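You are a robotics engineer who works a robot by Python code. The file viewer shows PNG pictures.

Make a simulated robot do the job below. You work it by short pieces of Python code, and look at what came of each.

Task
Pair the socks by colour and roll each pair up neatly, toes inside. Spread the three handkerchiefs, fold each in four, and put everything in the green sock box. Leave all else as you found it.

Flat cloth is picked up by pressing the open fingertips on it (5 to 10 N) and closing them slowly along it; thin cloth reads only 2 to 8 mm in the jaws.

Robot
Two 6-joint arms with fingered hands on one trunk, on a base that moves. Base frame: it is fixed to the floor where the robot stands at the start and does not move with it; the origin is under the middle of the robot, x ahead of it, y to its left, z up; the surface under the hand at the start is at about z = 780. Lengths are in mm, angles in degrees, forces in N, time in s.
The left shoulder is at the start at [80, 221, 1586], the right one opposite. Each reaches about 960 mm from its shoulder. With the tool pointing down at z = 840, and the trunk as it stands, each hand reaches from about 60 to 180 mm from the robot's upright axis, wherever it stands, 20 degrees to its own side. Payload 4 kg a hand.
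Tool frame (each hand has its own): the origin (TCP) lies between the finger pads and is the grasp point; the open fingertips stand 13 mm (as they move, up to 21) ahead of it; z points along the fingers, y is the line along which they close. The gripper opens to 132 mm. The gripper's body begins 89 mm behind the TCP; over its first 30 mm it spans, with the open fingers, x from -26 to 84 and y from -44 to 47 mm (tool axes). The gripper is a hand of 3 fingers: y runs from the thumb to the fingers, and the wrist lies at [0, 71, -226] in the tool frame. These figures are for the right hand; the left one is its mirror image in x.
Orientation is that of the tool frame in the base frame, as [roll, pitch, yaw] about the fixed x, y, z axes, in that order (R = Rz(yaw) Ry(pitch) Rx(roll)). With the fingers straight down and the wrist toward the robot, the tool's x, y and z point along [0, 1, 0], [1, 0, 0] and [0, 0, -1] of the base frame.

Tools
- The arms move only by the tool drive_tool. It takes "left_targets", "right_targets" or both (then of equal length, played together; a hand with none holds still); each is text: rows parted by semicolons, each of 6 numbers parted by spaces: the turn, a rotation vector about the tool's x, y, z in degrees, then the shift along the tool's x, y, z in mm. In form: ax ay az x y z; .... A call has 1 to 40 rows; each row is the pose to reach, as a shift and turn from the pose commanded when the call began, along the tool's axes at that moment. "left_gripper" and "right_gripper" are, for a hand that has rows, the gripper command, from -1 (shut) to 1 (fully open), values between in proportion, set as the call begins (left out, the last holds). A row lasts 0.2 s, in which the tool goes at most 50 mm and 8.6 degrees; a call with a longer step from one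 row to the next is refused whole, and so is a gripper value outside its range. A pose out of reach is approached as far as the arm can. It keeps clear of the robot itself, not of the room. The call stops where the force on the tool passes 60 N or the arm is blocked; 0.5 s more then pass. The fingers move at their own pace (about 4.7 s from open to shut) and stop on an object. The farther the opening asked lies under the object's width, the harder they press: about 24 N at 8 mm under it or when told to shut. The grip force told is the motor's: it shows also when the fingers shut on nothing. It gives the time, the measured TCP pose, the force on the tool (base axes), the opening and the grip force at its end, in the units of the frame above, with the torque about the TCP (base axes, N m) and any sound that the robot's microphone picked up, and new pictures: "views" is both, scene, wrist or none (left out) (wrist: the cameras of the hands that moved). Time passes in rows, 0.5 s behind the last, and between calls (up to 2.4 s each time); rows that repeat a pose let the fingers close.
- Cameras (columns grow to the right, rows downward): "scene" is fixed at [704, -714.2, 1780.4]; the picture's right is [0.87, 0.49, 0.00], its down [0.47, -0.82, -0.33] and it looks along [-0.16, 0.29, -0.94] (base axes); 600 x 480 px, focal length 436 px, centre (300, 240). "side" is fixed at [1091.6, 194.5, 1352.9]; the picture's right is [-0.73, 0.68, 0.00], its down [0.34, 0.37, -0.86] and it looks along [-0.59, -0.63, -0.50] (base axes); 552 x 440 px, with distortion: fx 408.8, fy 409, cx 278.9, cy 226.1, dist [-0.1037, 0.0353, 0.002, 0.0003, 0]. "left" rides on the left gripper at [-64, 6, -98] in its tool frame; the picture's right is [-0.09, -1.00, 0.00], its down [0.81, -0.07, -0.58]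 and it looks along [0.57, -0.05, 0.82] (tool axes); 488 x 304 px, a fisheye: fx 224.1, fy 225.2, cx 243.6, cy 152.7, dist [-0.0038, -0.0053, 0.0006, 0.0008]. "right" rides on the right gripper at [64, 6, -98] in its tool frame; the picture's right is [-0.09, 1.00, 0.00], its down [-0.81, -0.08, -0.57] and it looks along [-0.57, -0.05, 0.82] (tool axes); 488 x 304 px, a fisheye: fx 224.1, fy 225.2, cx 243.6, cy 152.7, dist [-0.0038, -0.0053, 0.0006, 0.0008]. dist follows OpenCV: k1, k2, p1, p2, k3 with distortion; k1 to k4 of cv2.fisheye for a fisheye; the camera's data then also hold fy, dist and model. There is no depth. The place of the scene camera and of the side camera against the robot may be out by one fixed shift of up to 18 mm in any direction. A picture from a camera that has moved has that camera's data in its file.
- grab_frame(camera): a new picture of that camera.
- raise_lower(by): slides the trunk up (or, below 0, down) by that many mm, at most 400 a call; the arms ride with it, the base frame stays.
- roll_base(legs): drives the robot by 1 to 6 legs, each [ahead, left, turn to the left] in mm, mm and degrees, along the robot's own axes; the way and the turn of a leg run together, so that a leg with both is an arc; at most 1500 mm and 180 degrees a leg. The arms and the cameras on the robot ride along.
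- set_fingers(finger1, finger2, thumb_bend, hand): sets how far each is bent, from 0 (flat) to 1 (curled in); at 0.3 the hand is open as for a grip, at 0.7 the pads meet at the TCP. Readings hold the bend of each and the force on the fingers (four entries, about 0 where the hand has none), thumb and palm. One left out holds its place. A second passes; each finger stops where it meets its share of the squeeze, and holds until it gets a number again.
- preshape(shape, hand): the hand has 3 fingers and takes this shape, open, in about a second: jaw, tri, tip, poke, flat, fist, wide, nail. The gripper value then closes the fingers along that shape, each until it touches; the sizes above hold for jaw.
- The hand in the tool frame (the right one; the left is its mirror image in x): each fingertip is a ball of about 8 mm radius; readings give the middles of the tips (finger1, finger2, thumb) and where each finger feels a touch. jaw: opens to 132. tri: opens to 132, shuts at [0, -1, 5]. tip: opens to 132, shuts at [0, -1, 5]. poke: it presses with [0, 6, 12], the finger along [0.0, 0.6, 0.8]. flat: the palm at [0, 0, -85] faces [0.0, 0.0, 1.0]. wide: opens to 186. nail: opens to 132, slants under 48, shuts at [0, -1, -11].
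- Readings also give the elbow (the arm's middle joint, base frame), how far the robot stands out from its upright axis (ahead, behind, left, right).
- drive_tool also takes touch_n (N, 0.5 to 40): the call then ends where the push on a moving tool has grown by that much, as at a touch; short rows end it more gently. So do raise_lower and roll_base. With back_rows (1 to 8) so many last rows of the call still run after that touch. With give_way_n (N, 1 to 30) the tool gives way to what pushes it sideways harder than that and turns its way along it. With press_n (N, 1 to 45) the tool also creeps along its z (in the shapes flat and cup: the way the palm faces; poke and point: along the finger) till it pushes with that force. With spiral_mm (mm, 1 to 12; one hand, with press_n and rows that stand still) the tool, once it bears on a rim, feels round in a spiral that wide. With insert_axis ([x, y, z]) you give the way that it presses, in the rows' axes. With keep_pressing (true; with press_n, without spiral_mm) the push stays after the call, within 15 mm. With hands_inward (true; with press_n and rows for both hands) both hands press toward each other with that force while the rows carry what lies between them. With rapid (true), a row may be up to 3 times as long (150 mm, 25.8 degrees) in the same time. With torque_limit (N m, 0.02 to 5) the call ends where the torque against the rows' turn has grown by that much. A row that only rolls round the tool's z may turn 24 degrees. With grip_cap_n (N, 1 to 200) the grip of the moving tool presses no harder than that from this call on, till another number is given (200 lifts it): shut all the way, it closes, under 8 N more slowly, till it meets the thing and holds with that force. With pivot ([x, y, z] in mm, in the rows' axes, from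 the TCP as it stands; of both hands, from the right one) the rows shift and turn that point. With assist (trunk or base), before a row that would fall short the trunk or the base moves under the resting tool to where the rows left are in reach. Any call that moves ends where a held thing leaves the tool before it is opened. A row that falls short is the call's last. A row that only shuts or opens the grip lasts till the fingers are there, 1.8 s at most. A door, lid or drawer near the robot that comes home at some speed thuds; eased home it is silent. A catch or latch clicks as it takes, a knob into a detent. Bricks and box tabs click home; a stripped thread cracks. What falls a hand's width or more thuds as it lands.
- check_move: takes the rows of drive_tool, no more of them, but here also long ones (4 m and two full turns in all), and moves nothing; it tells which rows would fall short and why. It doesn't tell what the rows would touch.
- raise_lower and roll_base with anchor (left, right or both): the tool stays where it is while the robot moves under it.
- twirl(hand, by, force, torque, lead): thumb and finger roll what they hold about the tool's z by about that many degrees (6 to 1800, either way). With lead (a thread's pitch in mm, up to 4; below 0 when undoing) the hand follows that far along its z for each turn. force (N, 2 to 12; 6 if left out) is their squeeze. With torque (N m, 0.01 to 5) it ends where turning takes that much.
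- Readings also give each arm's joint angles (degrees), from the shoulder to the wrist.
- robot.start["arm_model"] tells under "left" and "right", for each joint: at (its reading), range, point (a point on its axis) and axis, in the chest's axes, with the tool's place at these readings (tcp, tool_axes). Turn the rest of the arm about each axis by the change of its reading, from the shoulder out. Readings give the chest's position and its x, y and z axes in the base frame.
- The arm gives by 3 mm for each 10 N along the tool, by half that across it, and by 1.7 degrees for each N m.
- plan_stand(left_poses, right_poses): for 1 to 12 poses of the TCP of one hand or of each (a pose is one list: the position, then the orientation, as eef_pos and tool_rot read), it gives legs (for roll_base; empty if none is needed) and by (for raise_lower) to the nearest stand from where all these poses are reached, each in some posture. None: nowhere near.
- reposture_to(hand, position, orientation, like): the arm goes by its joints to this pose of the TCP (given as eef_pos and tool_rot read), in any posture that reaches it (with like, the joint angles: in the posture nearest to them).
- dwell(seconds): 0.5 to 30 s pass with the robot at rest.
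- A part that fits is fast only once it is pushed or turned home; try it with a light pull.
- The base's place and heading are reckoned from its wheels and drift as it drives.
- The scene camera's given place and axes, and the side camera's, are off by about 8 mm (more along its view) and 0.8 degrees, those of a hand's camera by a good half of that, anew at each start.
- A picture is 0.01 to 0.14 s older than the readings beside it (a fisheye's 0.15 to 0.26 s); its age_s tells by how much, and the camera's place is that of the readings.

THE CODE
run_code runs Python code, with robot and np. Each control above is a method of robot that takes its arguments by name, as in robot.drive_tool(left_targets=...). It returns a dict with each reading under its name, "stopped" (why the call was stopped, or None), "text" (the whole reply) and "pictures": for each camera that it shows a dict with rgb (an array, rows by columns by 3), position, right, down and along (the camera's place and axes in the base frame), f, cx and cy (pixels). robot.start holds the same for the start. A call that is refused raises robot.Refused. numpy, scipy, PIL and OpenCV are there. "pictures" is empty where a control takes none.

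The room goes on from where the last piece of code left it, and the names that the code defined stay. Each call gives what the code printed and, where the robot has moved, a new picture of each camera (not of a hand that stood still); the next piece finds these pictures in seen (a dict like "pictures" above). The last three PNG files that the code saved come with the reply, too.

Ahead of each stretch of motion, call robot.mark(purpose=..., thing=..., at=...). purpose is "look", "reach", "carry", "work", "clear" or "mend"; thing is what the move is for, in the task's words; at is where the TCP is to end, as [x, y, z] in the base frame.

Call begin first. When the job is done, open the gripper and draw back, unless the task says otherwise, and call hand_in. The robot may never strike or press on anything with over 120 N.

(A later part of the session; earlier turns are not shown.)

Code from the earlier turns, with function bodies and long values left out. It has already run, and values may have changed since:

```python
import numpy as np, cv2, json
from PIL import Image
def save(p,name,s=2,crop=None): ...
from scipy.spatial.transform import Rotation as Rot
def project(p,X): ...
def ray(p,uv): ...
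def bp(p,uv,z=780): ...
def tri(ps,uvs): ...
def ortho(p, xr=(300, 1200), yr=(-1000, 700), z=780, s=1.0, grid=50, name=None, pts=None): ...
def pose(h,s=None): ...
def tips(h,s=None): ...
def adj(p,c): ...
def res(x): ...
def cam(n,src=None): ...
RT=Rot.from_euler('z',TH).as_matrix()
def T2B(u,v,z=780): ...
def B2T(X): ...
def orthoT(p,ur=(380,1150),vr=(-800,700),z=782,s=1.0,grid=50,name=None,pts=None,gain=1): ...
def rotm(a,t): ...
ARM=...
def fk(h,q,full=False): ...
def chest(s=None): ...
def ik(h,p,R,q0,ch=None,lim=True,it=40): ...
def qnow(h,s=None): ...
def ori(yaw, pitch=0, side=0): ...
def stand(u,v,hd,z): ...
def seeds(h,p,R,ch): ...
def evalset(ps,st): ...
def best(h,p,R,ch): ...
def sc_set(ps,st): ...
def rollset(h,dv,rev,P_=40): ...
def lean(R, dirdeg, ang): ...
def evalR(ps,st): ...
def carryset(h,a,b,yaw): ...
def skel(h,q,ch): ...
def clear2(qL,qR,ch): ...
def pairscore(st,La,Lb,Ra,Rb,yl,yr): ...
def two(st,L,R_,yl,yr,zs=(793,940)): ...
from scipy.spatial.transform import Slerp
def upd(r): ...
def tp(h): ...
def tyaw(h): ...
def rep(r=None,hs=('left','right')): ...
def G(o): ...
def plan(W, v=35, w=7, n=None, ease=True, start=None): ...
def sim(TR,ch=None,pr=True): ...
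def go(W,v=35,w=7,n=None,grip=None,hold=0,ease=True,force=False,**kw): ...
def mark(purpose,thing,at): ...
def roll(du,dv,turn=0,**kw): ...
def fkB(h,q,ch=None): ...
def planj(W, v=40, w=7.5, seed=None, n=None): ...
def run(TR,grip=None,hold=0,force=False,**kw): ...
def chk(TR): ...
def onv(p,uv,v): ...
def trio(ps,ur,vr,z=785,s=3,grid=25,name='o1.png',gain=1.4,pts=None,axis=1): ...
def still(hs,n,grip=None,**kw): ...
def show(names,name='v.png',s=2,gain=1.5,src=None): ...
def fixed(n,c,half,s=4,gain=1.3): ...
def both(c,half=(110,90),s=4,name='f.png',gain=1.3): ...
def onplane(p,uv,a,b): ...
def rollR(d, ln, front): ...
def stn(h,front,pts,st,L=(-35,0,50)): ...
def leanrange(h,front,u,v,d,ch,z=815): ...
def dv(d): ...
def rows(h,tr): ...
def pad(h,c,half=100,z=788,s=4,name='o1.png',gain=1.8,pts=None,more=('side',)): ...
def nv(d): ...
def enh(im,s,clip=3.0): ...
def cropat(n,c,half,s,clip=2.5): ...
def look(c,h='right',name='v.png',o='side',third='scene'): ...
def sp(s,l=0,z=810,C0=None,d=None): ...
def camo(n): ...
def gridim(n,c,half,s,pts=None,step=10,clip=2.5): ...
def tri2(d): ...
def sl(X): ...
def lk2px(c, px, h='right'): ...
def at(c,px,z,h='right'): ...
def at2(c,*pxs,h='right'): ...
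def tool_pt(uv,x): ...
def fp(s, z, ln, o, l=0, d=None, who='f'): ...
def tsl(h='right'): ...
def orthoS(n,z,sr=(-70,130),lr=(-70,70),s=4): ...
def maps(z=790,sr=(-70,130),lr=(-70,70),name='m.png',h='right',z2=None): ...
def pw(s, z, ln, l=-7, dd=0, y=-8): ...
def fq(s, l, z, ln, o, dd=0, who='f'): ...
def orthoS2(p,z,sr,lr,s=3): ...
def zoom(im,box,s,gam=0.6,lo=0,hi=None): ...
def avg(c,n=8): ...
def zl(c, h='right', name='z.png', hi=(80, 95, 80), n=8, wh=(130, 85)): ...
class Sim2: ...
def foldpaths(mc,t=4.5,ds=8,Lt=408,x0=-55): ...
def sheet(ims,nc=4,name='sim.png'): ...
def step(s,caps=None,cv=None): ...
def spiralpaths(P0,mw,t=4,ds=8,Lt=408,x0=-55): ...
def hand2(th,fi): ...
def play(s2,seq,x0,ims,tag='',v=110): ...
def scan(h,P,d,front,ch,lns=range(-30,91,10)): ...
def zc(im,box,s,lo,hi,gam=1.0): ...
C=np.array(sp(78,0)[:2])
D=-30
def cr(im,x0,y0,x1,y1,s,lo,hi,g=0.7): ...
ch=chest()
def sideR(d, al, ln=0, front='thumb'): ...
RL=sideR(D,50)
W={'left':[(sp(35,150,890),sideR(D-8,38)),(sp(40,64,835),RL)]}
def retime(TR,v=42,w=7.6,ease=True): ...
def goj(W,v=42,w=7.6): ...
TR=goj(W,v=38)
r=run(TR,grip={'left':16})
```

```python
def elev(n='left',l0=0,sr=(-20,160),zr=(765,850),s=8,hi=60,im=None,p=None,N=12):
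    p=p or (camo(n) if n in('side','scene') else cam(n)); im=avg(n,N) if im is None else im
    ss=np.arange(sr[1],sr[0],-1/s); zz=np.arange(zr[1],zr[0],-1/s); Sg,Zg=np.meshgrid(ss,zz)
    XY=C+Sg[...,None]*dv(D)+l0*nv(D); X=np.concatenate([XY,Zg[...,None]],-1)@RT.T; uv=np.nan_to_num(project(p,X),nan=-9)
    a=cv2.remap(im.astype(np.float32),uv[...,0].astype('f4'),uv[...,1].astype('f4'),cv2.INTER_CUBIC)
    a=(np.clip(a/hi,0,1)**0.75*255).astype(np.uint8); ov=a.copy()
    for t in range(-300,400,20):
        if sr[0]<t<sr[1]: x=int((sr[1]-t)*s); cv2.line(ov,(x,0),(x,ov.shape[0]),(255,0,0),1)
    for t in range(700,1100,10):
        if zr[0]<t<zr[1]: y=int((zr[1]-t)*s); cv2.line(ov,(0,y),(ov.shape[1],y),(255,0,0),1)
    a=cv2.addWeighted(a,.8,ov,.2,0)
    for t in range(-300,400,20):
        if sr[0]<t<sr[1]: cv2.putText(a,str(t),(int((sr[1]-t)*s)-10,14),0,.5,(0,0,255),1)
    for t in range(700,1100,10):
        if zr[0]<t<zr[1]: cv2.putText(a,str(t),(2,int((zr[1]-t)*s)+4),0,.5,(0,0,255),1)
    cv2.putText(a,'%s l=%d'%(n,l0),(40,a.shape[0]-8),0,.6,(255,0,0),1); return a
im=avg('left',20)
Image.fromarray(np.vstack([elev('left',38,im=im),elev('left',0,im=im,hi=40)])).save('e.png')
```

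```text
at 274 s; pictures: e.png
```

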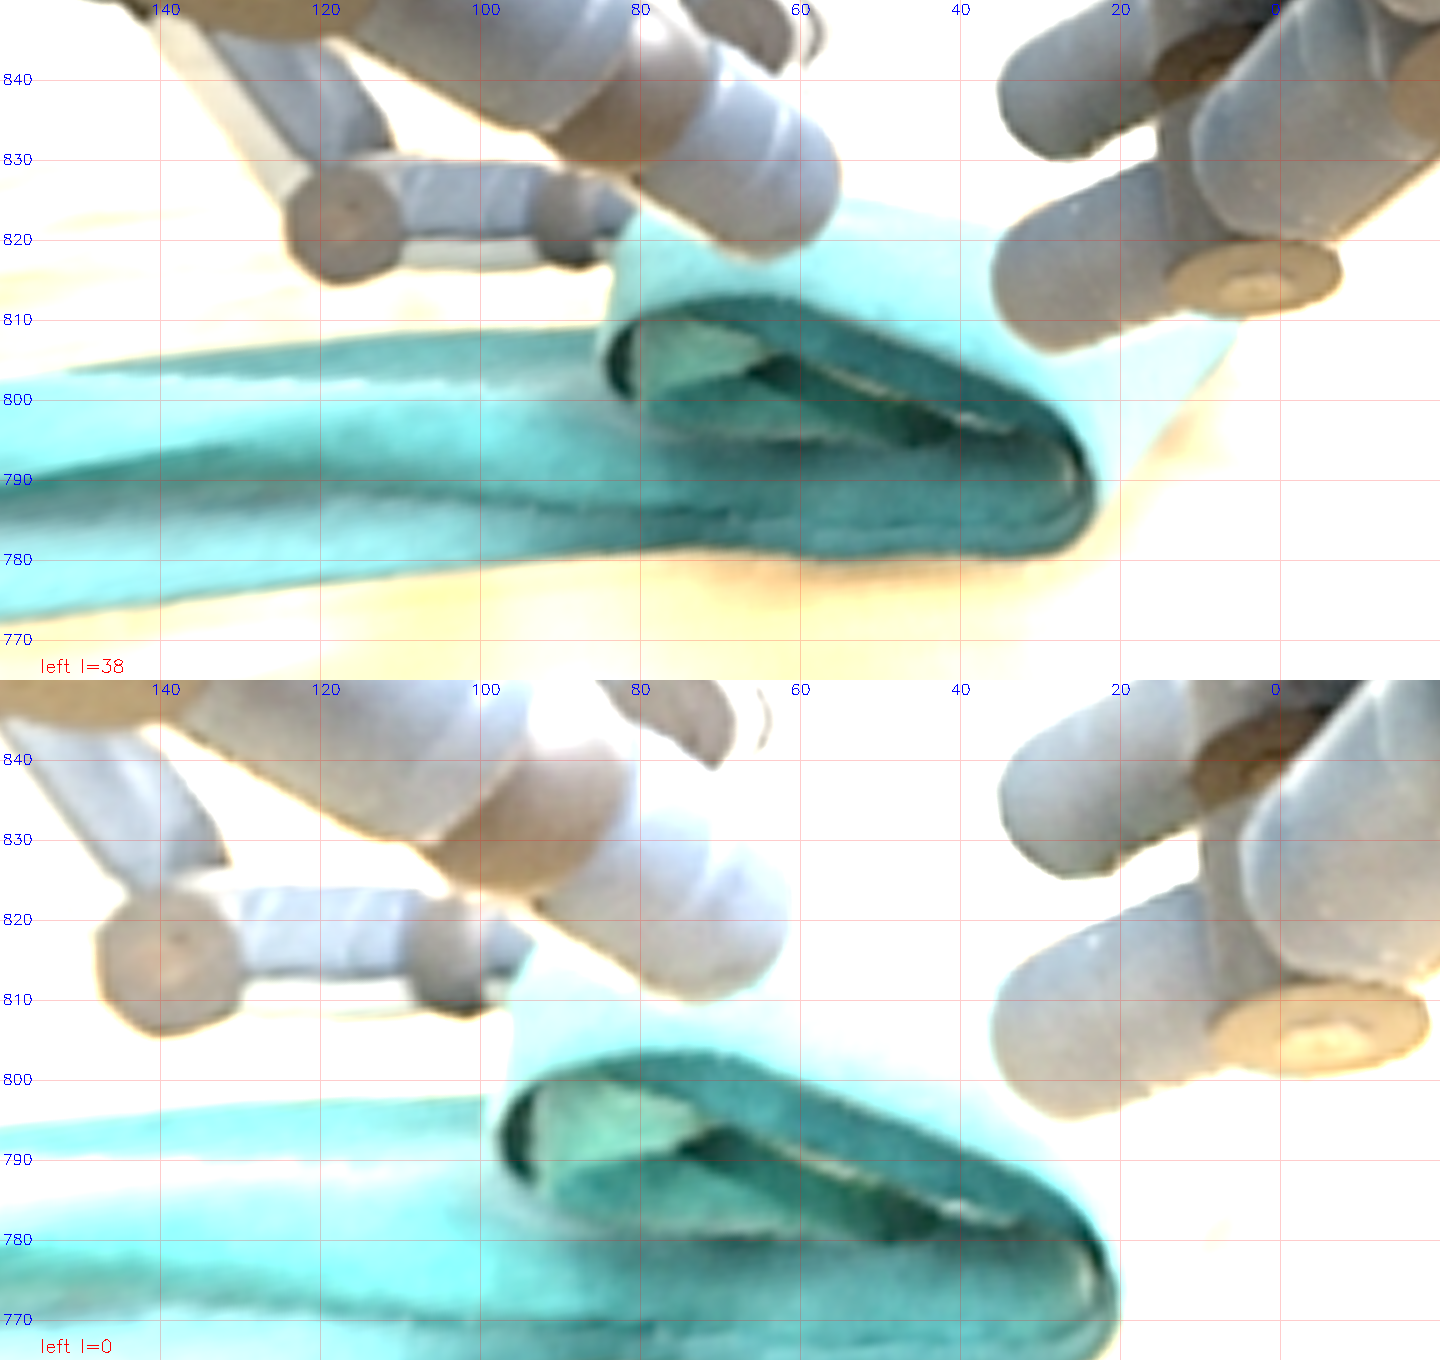

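```python
for z in(1586,1520,1460):
  ch2=stand(289,-9,17,z)
  print('z',z)
  for dd in(0,15,30):
    for ln in(0,-20):
      out=[]
      for al in(35,50):
        R=sideR(D+dd,al,ln); out.append('%d:'%al+'/'.join('%.0f'%best('left',T2B(*sp(s,l,820)),R,ch2)[0] for s,l in((40,10),(90,15),(140,30),(200,55))))
      print(' ',dd,ln,out)
  print('  right', [leanrange('right','thumb',u,v,d,ch2) for u,v,d in((570,-130,-30),(650,-160,-20),(650,-160,-5),(720,-170,-5))])
```

```text
z 1586
  0 0 ['35:25/24/-216/-249', '50:21/-214/-240/-273']
  0 -20 ['35:13/17/13/-234', '50:22/0/-225/-263']
  15 0 ['35:-8/7/12/-230', '50:23/17/-221/-264']
  15 -20 ['35:19/18/7/-222', '50:-27/-30/-213/-244']
  30 0 ['35:13/10/5/-219', '50:-10/-13/-202/-243']
  30 -20 ['35:30/34/22/-223', '50:34/25/-206/-235']
  right [[[-45, 75]], [[-55, 60]], [[-60, 40]], [[-45, 25]]]
z 1520
  0 0 ['35:3/7/15/0', '50:26/30/19/-233']
  0 -20 ['35:7/9/12/17', '50:22/23/26/-203']
  15 0 ['35:15/10/1/2', '50:15/18/25/-204']
  15 -20 ['35:16/12/8/-7', '50:-12/-11/-12/5']
  30 0 ['35:24/22/20/15', '50:5/6/1/11']
  30 -20 ['35:30/33/28/23', '50:31/27/23/21']
  right [[[-35, 90]], [[-60, 75]], [[-60, 40]], [[-55, 20]]]
z 1460
  0 0 ['35:-8/-6/-1/8', '50:9/11/16/21']
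  0 -20 ['35:-2/-7/3/18', '50:20/21/23/26']
  15 0 ['35:21/18/12/3', '50:-8/-6/-1/9']
  15 -20 ['35:20/17/14/10', '50:4/1/2/7']
  30 0 ['35:34/33/31/28', '50:15/17/17/9']
  30 -20 ['35:30/35/32/26', '50:30/25/20/15']
  right [[[-30, 90]], [[-60, 90]], [[-60, 40]], [[-60, 20]]]
at 274 s; pictures: none, as the robot has not moved
```

```python
for z in(1586,1550,1520,1490):
    ch2=stand(289,-9,17,z)
    print(z,[ (h,)+tuple(np.round(x) for x in ik(h,*pose(h),qnow(h),ch2)) for h in('left','right')])
print(ARM['left']['rng'],ARM['right']['rng'])
```

```text
1586 [('left', array([-36.,  12.,  38.,  86., -45., 124.]), np.float64(0.0), array([71., 78., 36., 78., 70., 48.])), ('right', array([  21.,   -5.,   68.,    5.,  -72., -156.]), np.float64(0.0), array([ 86.,  61.,  66., 159.,  43.,  16.]))]
1550 [('left', array([-36.,   6.,  55.,  76., -46., 138.]), np.float64(0.0), array([71., 72., 53., 88., 69., 34.])), ('right', array([  21.,   -9.,   78.,    5.,  -79., -155.]), np.float64(0.0), array([ 86.,  57.,  69., 159.,  36.,  17.]))]
1520 [('left', array([-36.,   2.,  65.,  70., -48., 147.]), np.float64(0.0), array([71., 68., 63., 94., 67., 25.])), ('right', array([  21.,  -11.,   86.,    5.,  -84., -155.]), np.float64(0.0), array([ 86.,  55.,  61., 159.,  31.,  17.]))]
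1490 [('left', array([-36.,  -0.,  73.,  65., -50., 154.]), np.float64(0.0), array([71., 66., 71., 99., 65., 18.])), ('right', array([  21.,  -12.,   92.,    5.,  -89., -154.]), np.float64(0.0), array([ 86.,  54.,  55., 159.,  26.,  18.]))]
[[-107.  107.]
 [ -66.  124.]
 [   2.  147.]
 [-164.  164.]
 [-115.  115.]
 [-172.  172.]] [[-107.  107.]
 [ -66.  124.]
 [   2.  147.]
 [-164.  164.]
 [-115.  115.]
 [-172.  172.]]
at 274 s; pictures: none, as the robot has not moved
```

```python
def lf(s,l,z,R,o=3):
    # left-hand pose with its lower (camera-side) fingertip at sock coords
    P=T2B(*sp(s,l,z))-R@np.array([-12,(o+16)/2,4.5]); return (B2T(P),R)
mark('reach','teal socks: rest a finger on the first loop',lf(36,6,814,RL)[0])
r=upd(robot.raise_lower(by=-60,anchor='both')); rep(r); print(tsl('left'),tsl())
W={'left':[lf(33,25,828,RL),lf(35,6,815,RL)]}
TR=plan(W,v=14); r=run(TR,grip={'left':3}); rep(r); print(tsl('left'),tsl())
im=avg('left',12)
Image.fromarray(np.vstack([elev('left',38,im=im),elev('left',0,im=im,hi=40)])).save('e.png')
```

```text
left T [607.7 -73.8 835.9] yaw 150 z [-0.38 -0.67 -0.64] F [ 1.5  2.1 -0.2] open 16.5 grip 0.1 tips [[-11.1, 15.9, 4.5], [12.3, 15.9, 4.3], [0.4, -17.7, 4.6]] ff [0.0, 0.1, 0.1, 0.0, 0.1, 0.0] q [-36.   2.  64.  71. -48. 146.]
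right T [ 605.8 -153.   822.5] yaw 150 z [-0.66  0.39 -0.64] F [ 0.8 -0.9 -1.5] open 3.6 grip 24.2 tips [[11.9, 6.8, 3.6], [-11.9, 7.2, 3.8], [-0.2, -6.1, 1.6]] ff [0.0, 0.0, 0.0, 0.0, 0.0, 0.1] q [  20.  -10.   85.    5.  -83. -155.]
t 275.2 chest [ 288.   -9. 1526.] [273.5, -92.2, 0.3]
[array([ 25.4,  68. , 824.5]), array([ 25.5,  53.2, 842.7]), array([ 59. ,  60.7, 833.2])] [array([ 72.1, -17. , 825.4]), array([ 71.8,   6.8, 825.6]), array([ 81.9,  -4.9, 816.8])]
sim left 7 rows, err 0.2 margins [61. 67. 60. 90. 68. 22.] end [-46.   3.  62.  74. -38. 147.]
arm clearance 34
  > left joints allow a turn about the tool's z of: [70.0, -10.0]
left T [ 579.9 -126.3  826.9] yaw 151 z [-0.37 -0.67 -0.64] F [ 1.1 17.1  2.6] open 0.7 grip 0.0 tips [[-11.7, 9.6, 5.8], [11.7, 9.9, 6.3], [0.4, -5.4, 2.6]] ff [0.0, 0.0, 0.1, 0.0, 0.0, 0.0] q [-45.   2.  63.  74. -38. 147.]
right T [ 606.5 -156.1  821.7] yaw 150 z [-0.66  0.38 -0.64] F [  1.  -15.2  -4.3] open 3.6 grip 24.0 tips [[11.9, 6.8, 3.6], [-12.0, 6.2, 5.2], [-0.1, -7.0, 1.9]] ff [0.0, 0.0, 0.0, 0.1, 0.1, 0.0] q [  21.  -10.   85.    4.  -83. -155.]
t 277.1 chest [ 288.  -10. 1526.] [273.5, -92.2, 0.3]
[array([ 33.9,   8. , 814.2]), array([ 33.7,  -7.4, 831.8]), array([ 48.9,   2.9, 825.6])] [array([ 74.4, -19.4, 824.6]), array([ 73.4,   4.5, 823.1]), array([ 84.5,  -7.3, 815.1])]
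at 277 s; pictures: scene, right, left, side, e.png
```

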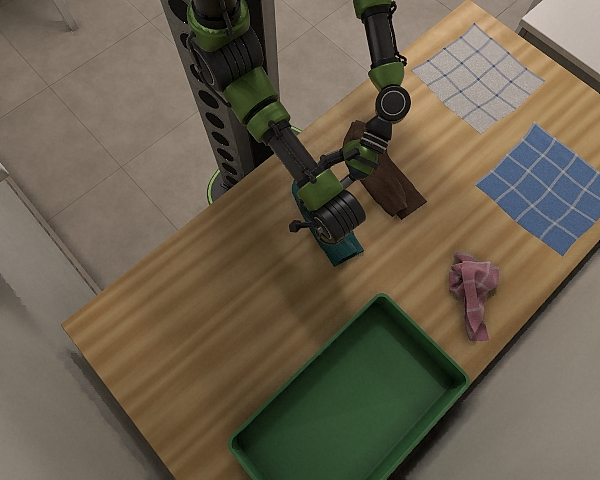

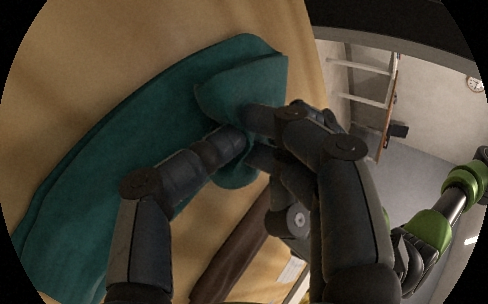

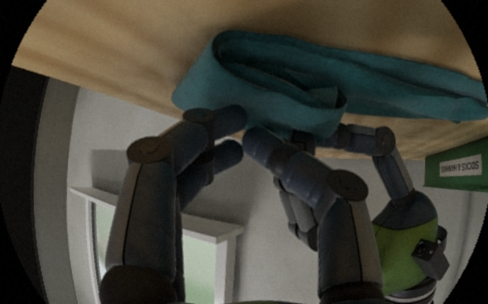

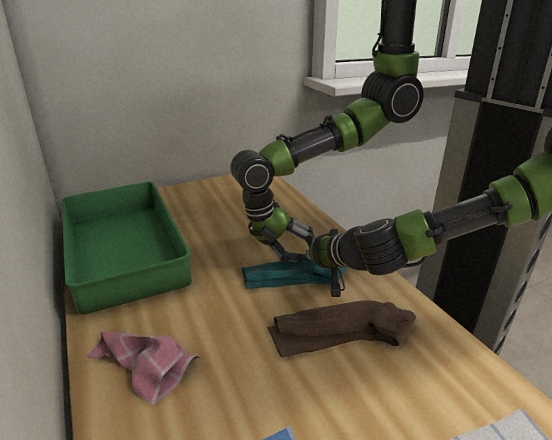

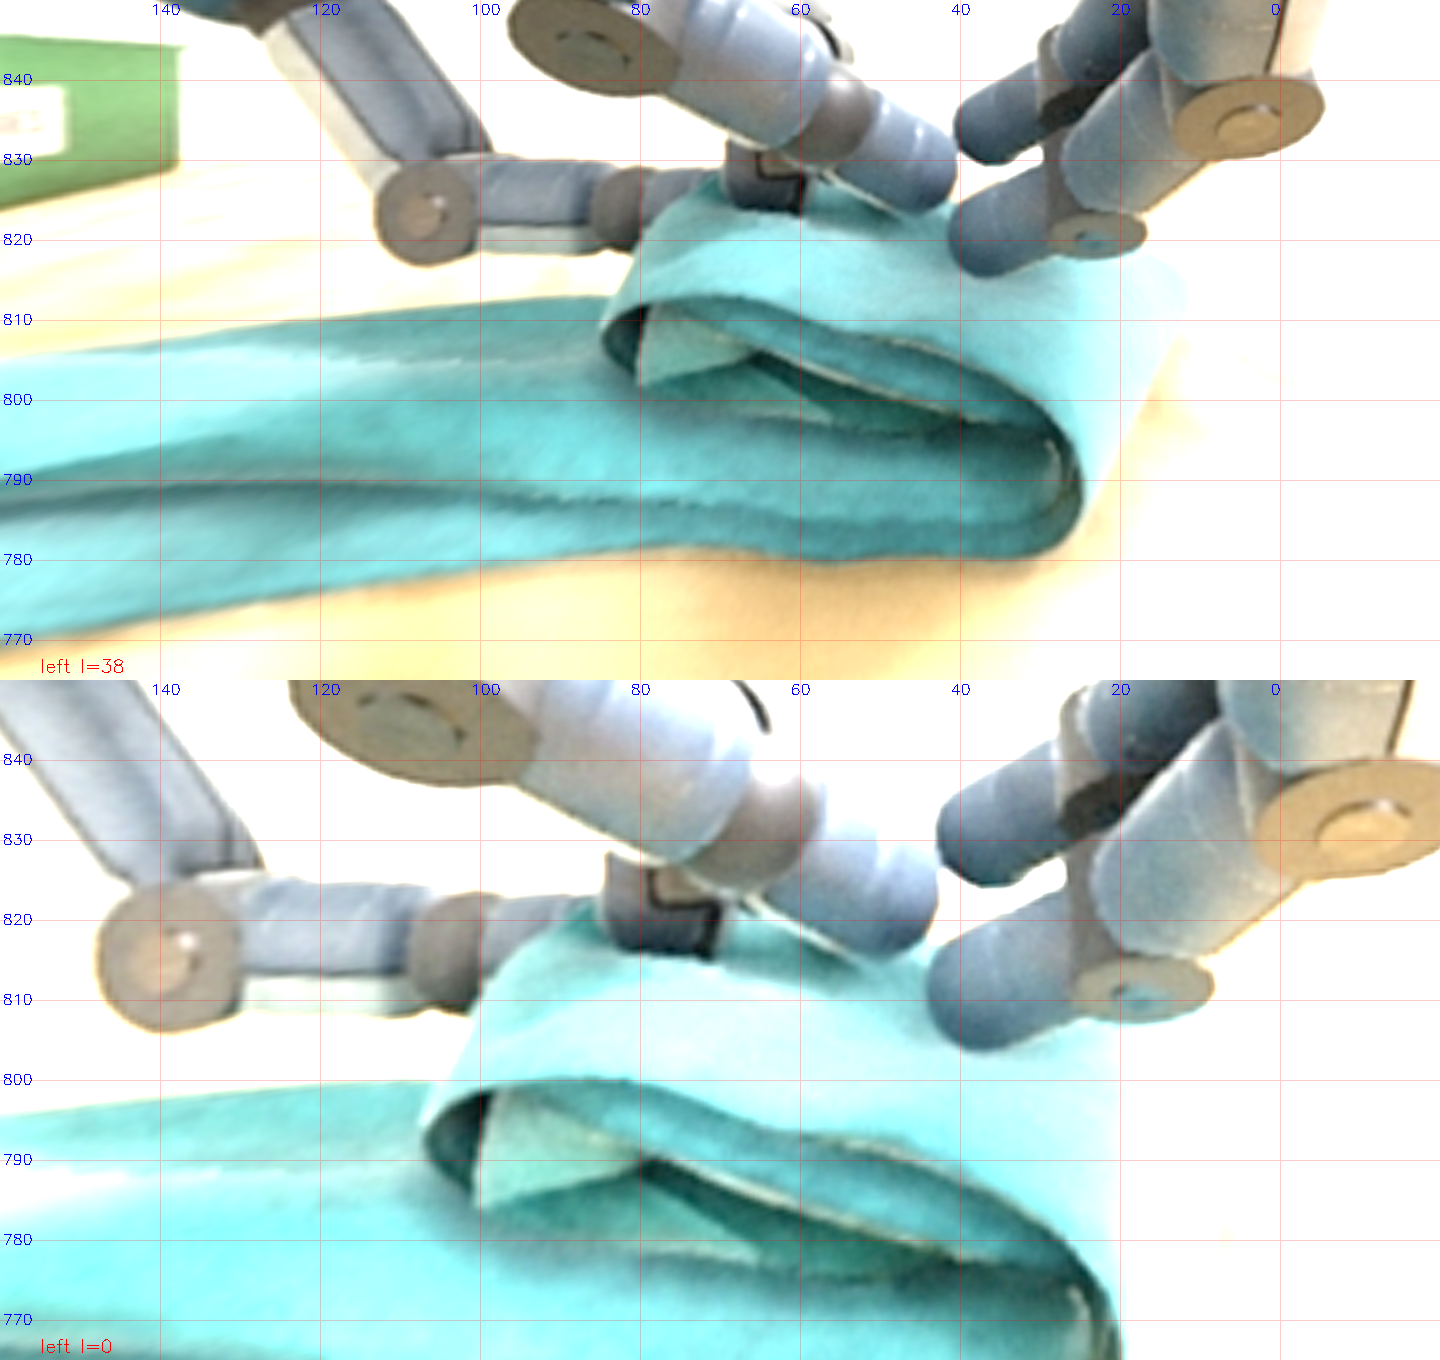

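```python
def off(h,ds,dl,dz,R=None):
    p=tp(h); return ((*(p[:2]+ds*dv(D)+dl*nv(D)),p[2]+dz),R)
def seq(h,L):
    R0=pose(h)[1]; return [(T2B(*off(h,*x[:3])[0]),R0 if len(x)<4 else x[3]) for x in L]
Lr=[(1,-2,0),(4,-3,0),(10,-4,0),(20,-6,1),(34,-9,5),(52,-13,15,rollR(D,47,'thumb')),(70,-18,30,rollR(D,43,'thumb')),(82,-22,45,rollR(D,40,'thumb'))]
Ll=[(-2,4,-2),(-2,4,-5),(-1,3,-6)]+[(0,0,-6)]*5
TR={'right':seq('right',Lr),'left':seq('left',Ll)}
mark('clear','teal socks: right hand lets go, left steadies the loop',B2T(TR['right'][-1][0]))
r=run(TR,grip={'right':24}); rep(r); print(tsl('left'),tsl())
im=avg('left',12)
Image.fromarray(np.vstack([elev('left',38,im=im),elev('left',0,im=im,hi=40)])).save('e.png')
zl(sp(60,0,805),'right','z.png',wh=(90,60))
```

```text
sim right 8 rows, err 0.2 margins [ 79.  56.  54. 160.  29.  11.] end [  28.   -7.   93.    0.  -86. -161.]
sim left 8 rows, err 0.1 margins [62. 68. 58. 88. 76. 26.] end [-45.   3.  60.  76. -38. 145.]
arm clearance 45
  > left joints allow a turn about the tool's z of: [60.0, -10.0]
  > right joints allow a turn about the tool's z of: [70.0, -10.0]
left T [ 578.8 -129.2  820.6] yaw 150 z [-0.38 -0.67 -0.64] F [ 1.8  2.5 -0.1] open 2.3 grip 0.0 tips [[-11.3, 9.5, 5.7], [11.7, 9.9, 6.3], [-0.7, -11.1, 3.8]] ff [0.0, 0.0, 0.0, 0.0, 0.0, 0.0] q [-46.   3.  60.  76. -38. 145.]
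right T [ 665.8 -212.6  867. ] yaw 150 z [-0.55  0.32 -0.77] F [ 0.7 -0.7 -1.5] open 24.1 grip 0.0 tips [[12.1, 20.4, 4.9], [-12.3, 21.8, 5.3], [-0.1, -21.4, 3.3]] ff [0.1, 0.0, 0.1, 0.0, 0.0, 0.1] q [  27.   -8.   94.   -0.  -86. -160.]
t 279.9 chest [ 288.  -10. 1526.] [273.5, -92.2, 0.3]
[array([ 34.6,   4.8, 808.2]), array([ 34.1, -10.4, 825.5]), array([ 5.510e+01, -5.000e-01,  8.177e+02])] [array([142.2, -38.8, 876.3]), array([141. , -14.4, 876.9]), array([175.4, -26.8, 850.8])]
at 280 s; pictures: scene, right, left, side, e.png, z.png
```

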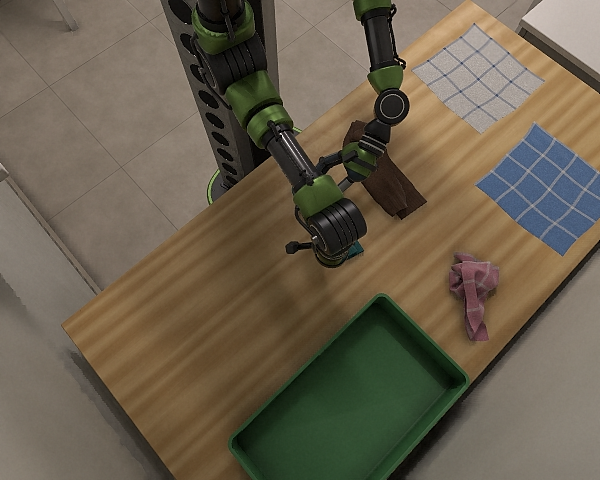

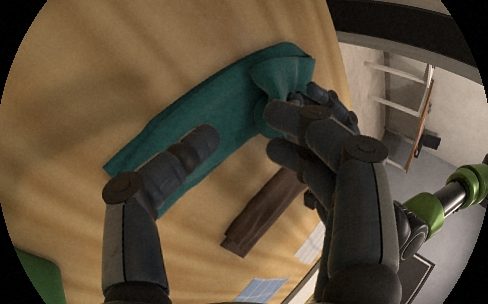

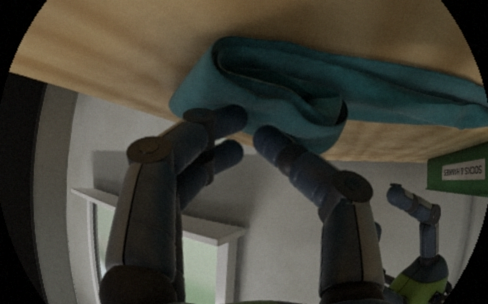

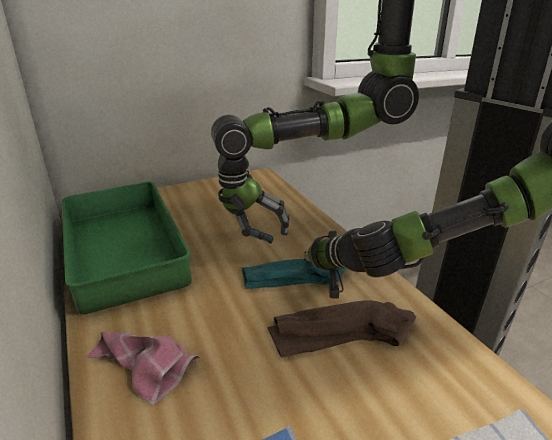

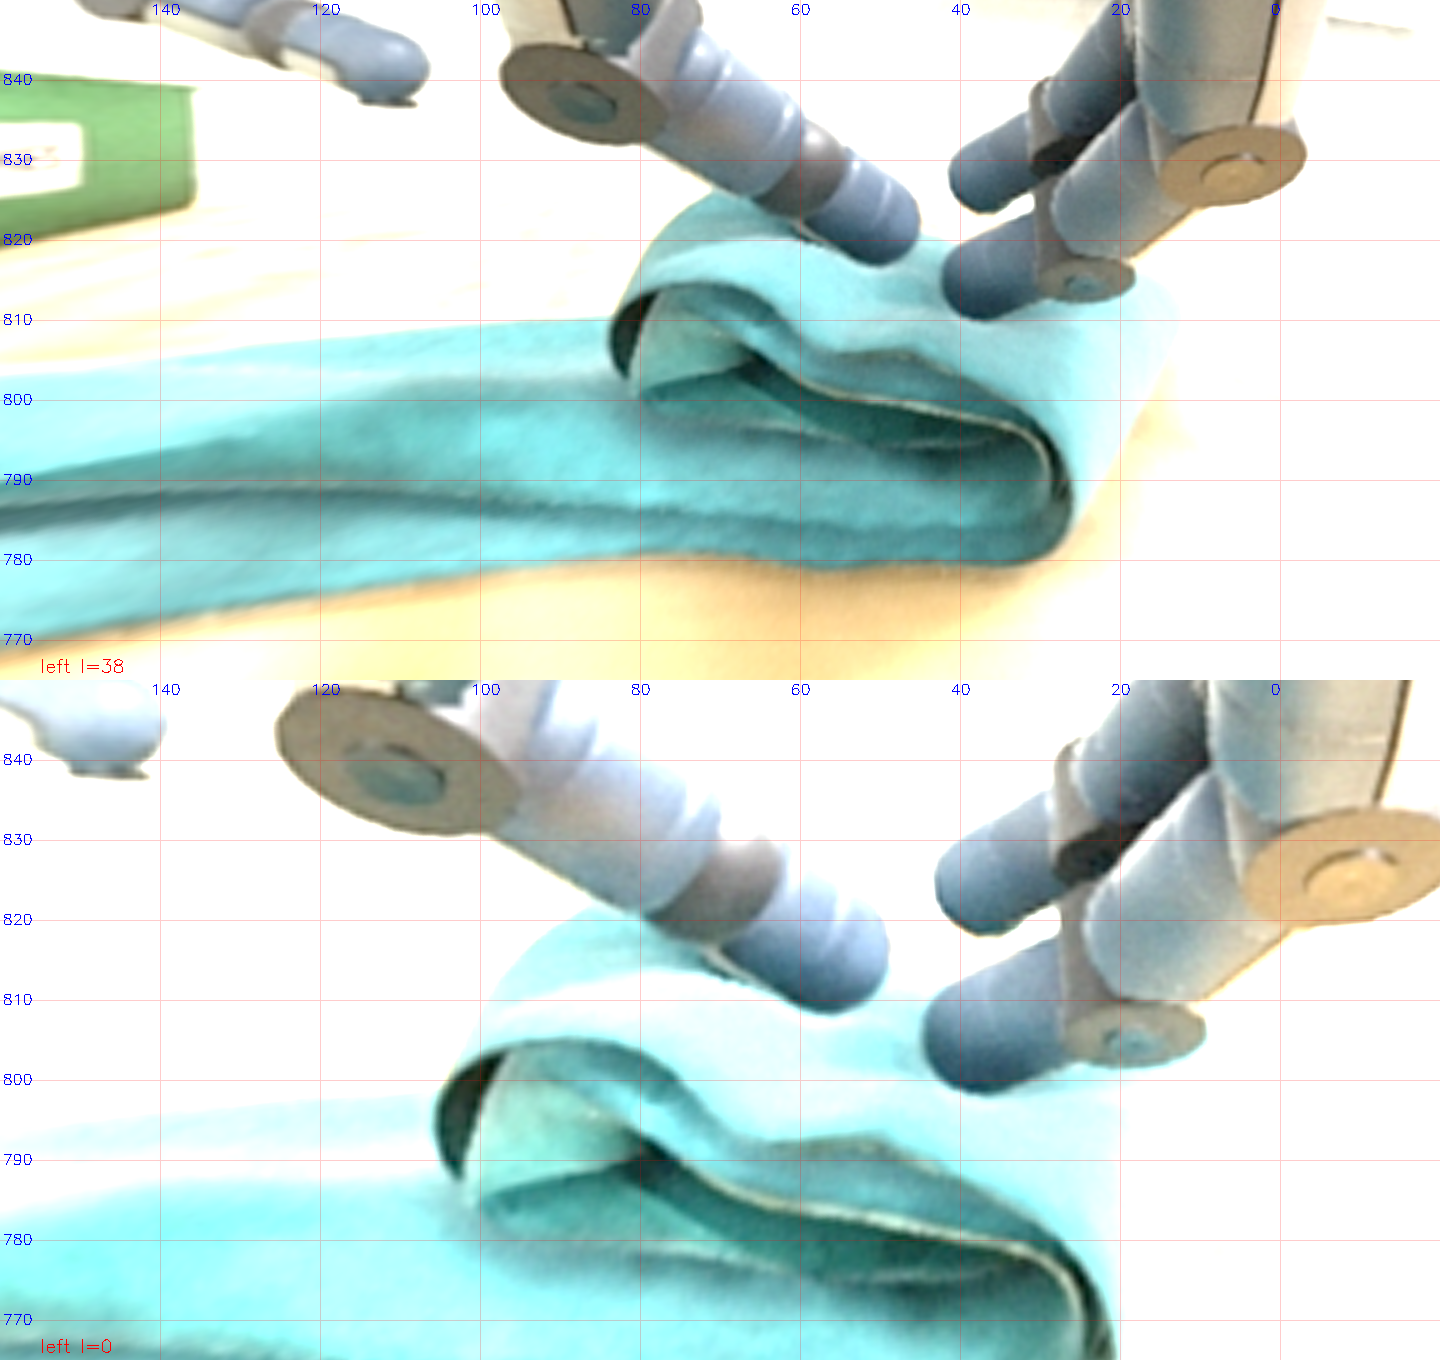

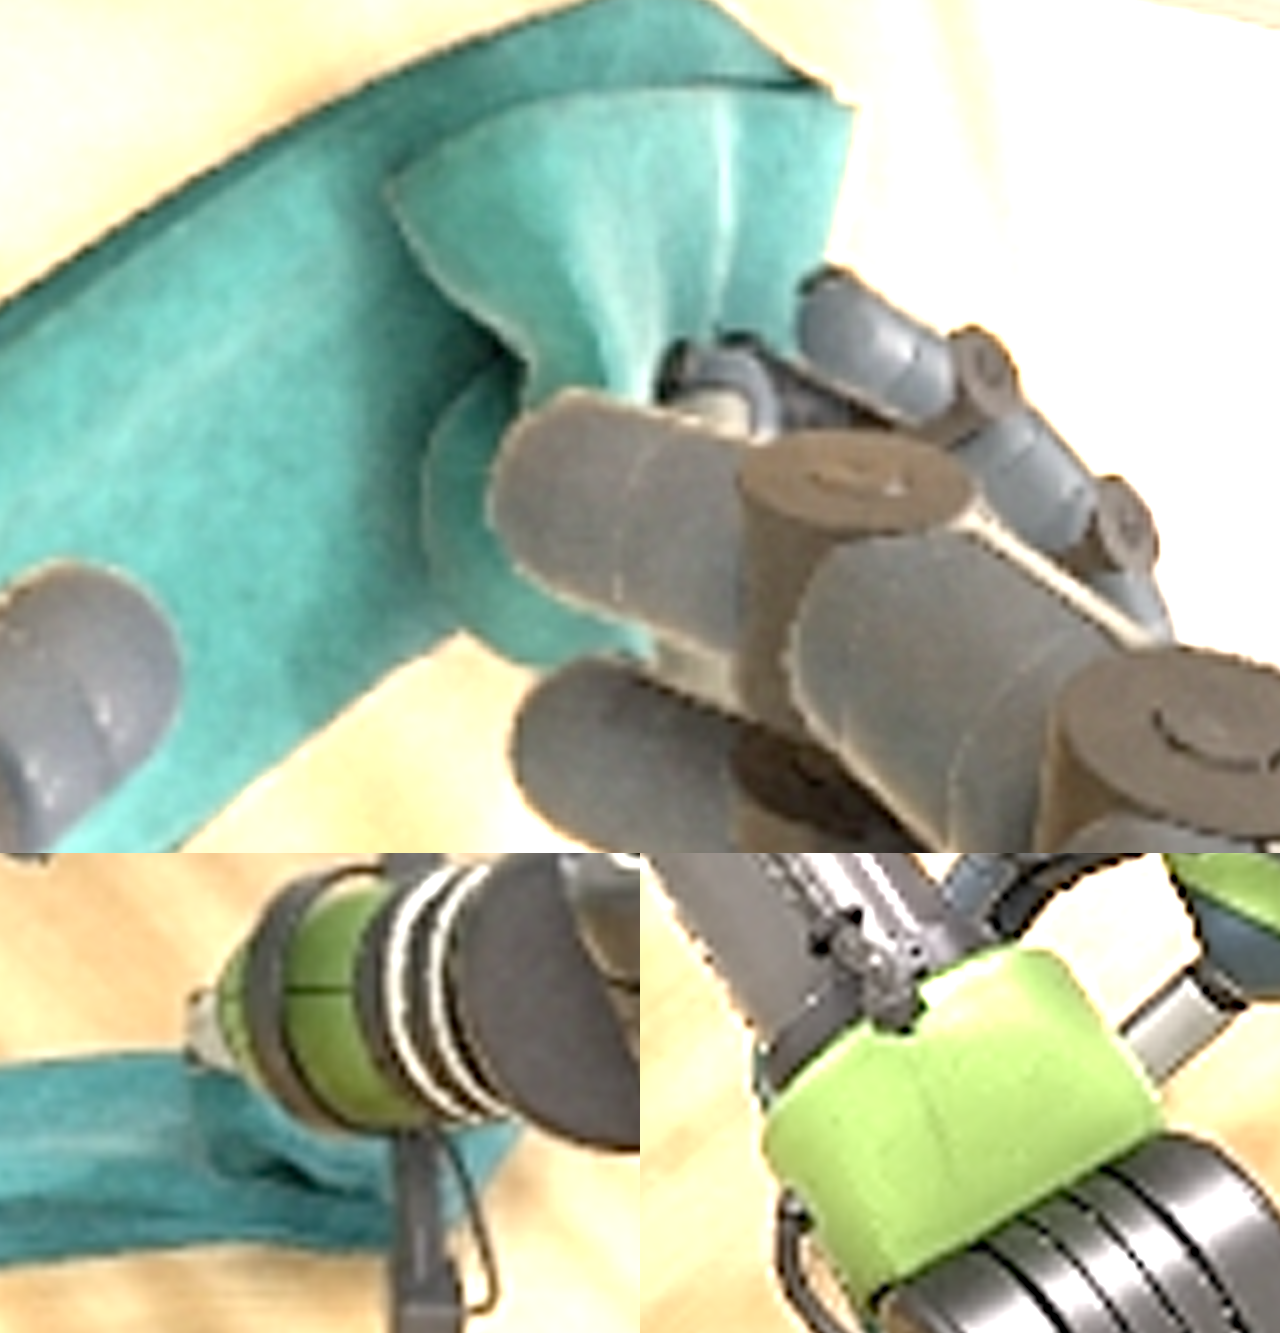

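```python
W={'left':[off('left',20,0,2),off('left',44,1,3)]}
TR=plan(W,v=8)
mark('work','teal socks: roll forward with the fingertips',W['left'][-1][0])
r=run(TR); rep(r,['left']); print(tsl('left'))
im=avg('left',12)
Image.fromarray(np.vstack([elev('left',38,im=im),elev('left',0,im=im,hi=40)])).save('e.png')
zl(sp(80,0,805),'right','z.png',wh=(90,60))
```

```text
sim left 8 rows, err 0.1 margins [61. 70. 48. 86. 77. 28.] end [-46.  11.  50.  78. -37. 142.]
arm clearance 89
  > left joints allow a turn about the tool's z of: [40.0, -10.0]
left T [ 617.7 -149.8  823.5] yaw 150 z [-0.38 -0.66 -0.64] F [ 1.1  2.8 -0.8] open 2.0 grip 0.1 tips [[-12.8, 9.6, 5.5], [11.7, 9.9, 6.3], [-0.7, -11.1, 3.8]] ff [0.0, 0.0, 0.0, 0.0, 0.1, 0.0] q [-46.  11.  51.  78. -38. 142.]
t 281.9 chest [ 289.  -10. 1526.] [273.5, -92.2, 0.3]
[array([ 78.4,   7.6, 810.1]), array([ 78.1,  -8.8, 828.4]), array([ 99.1,   1.1, 820.6])]
at 290 s; pictures: scene, left, side, e.png, z.png
```

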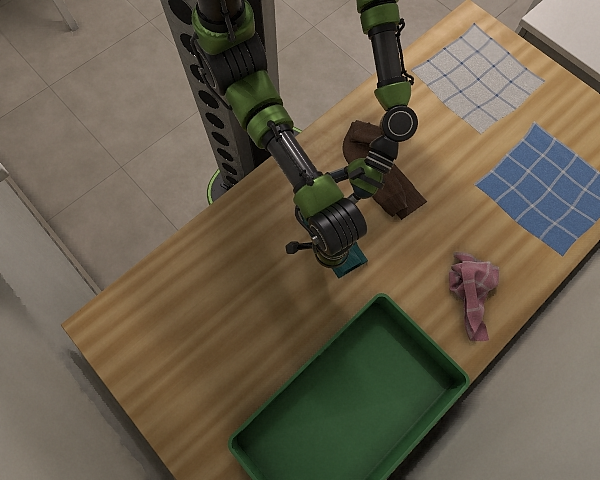

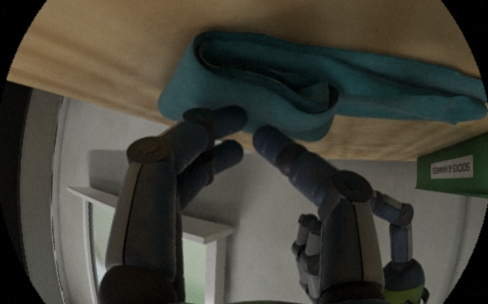

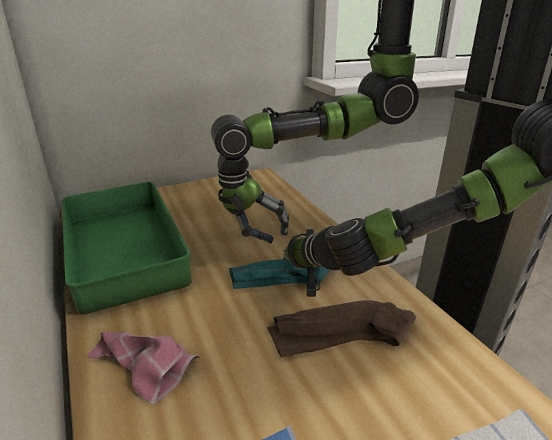

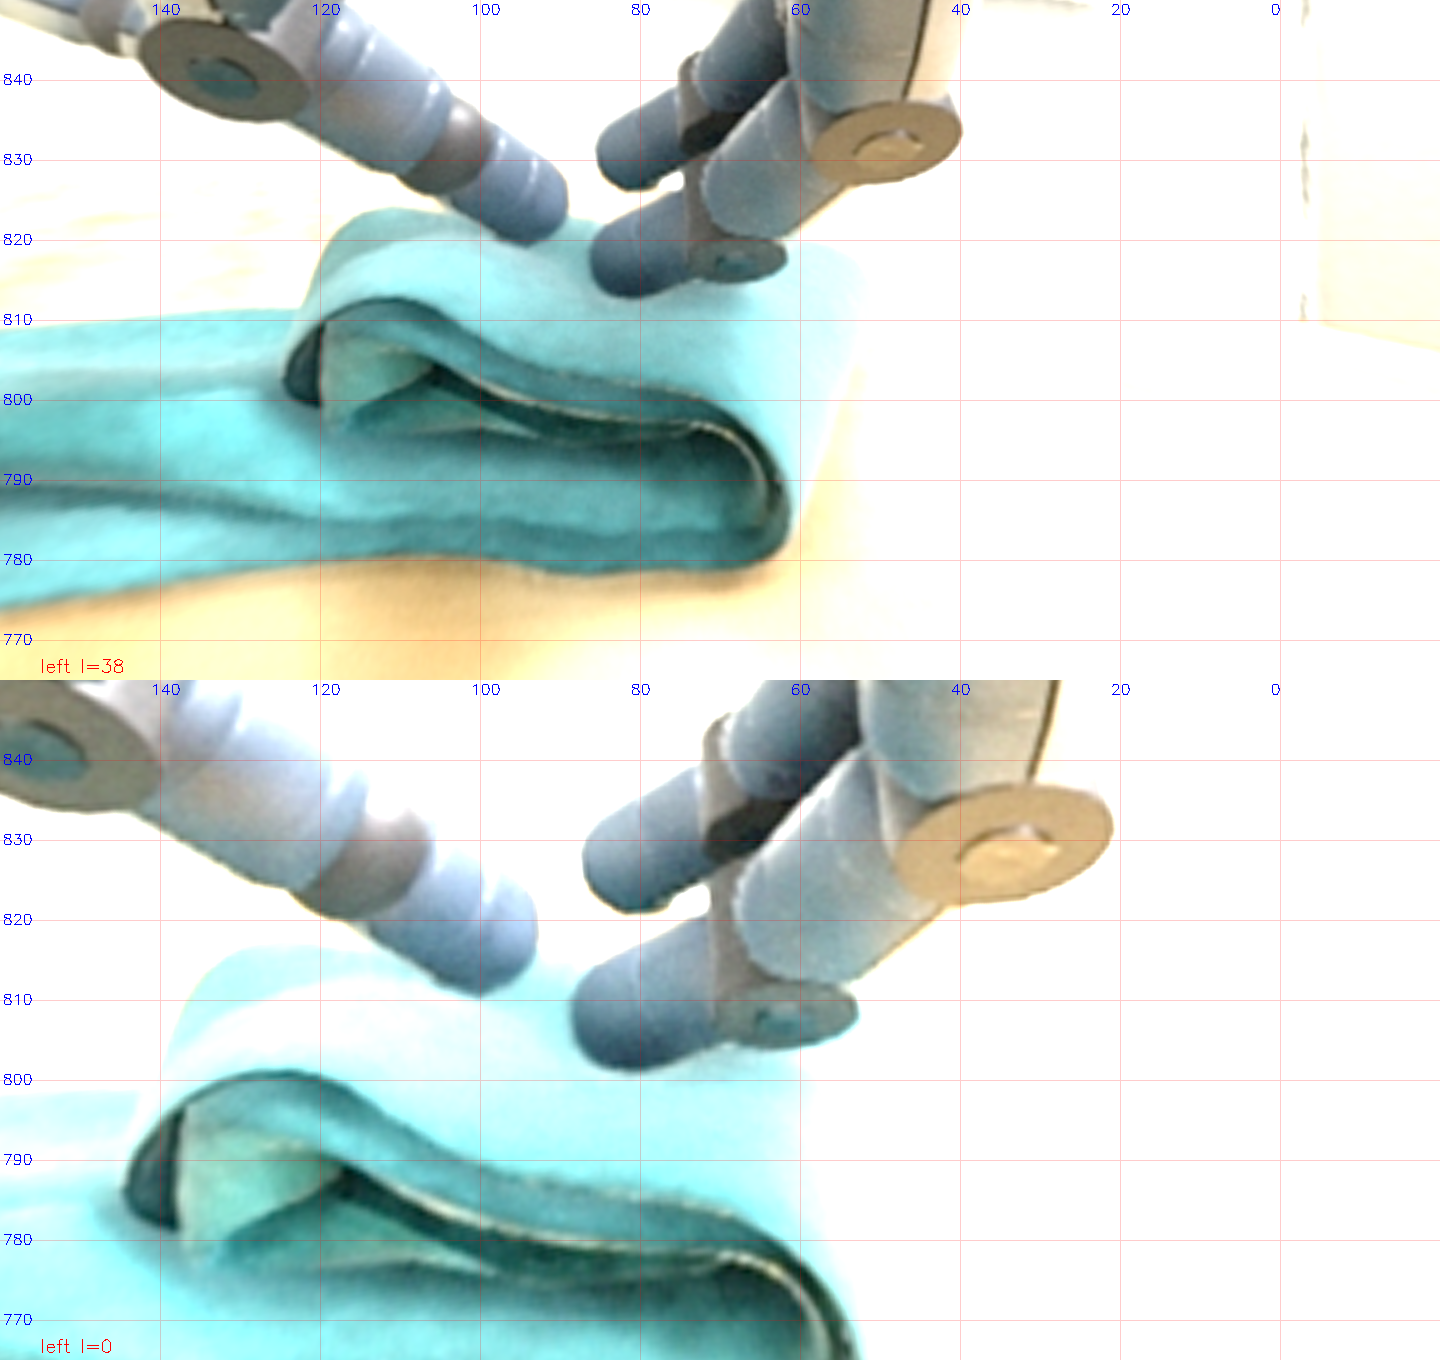

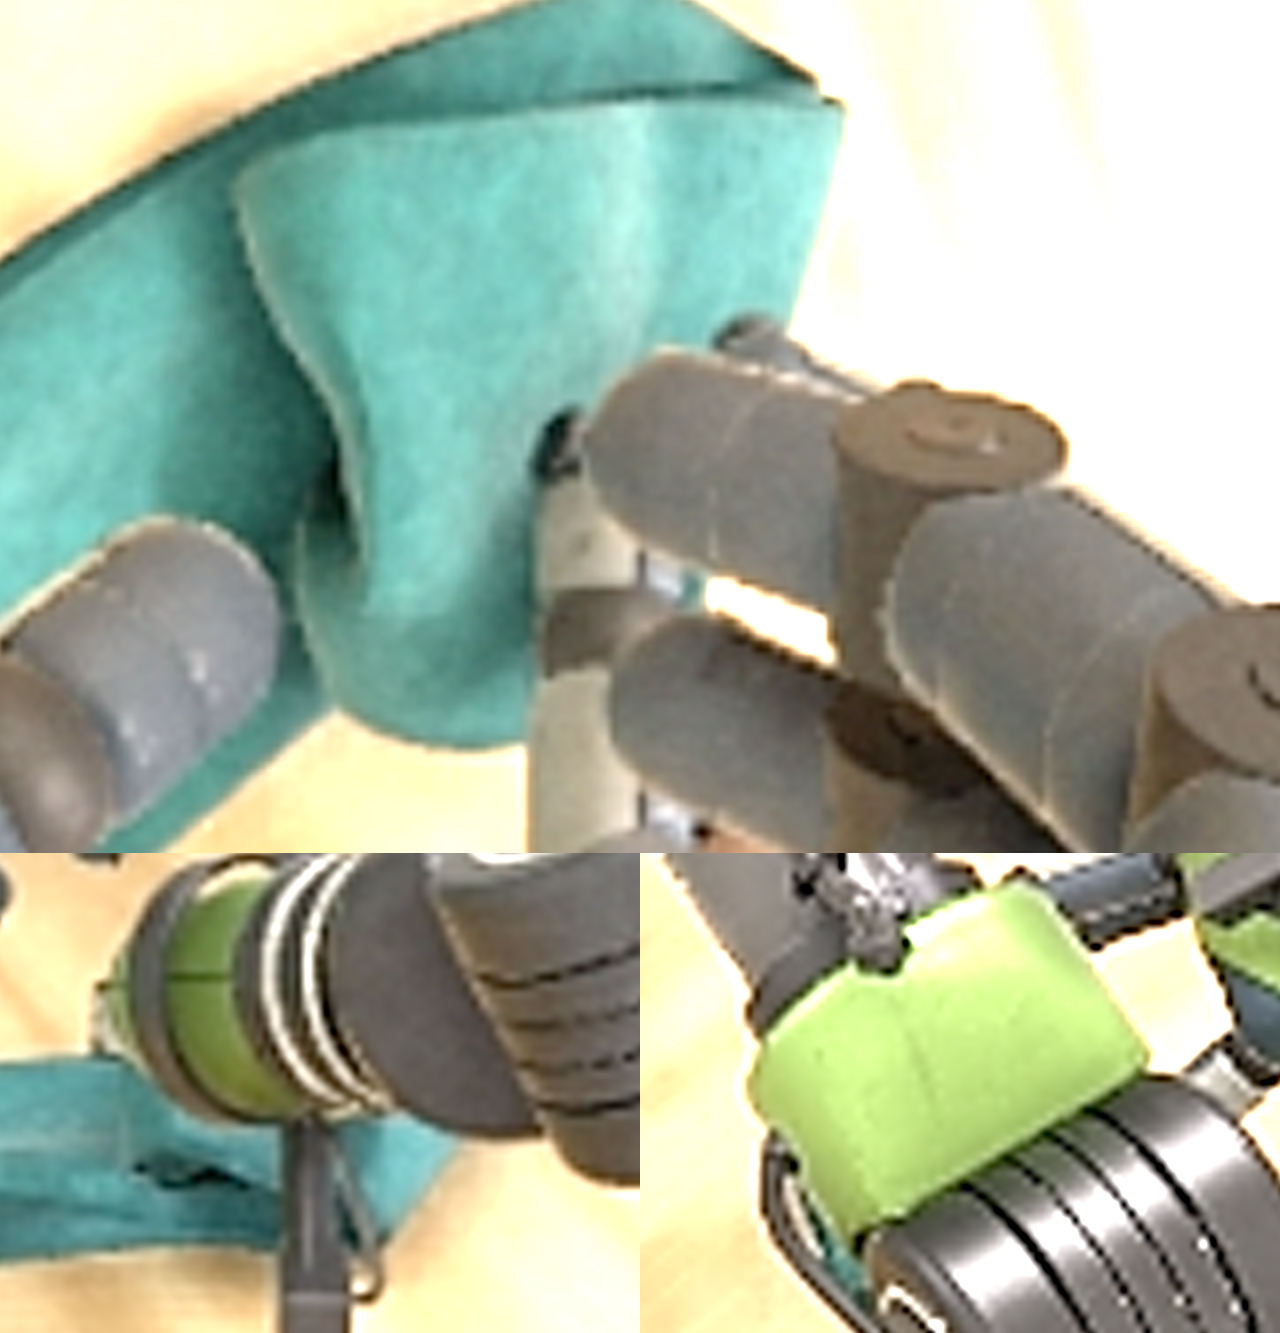

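```python
maps(786,(100,320),(-70,120),'m.png','right',794)
```

```text
at 290 s; pictures: m.png
```

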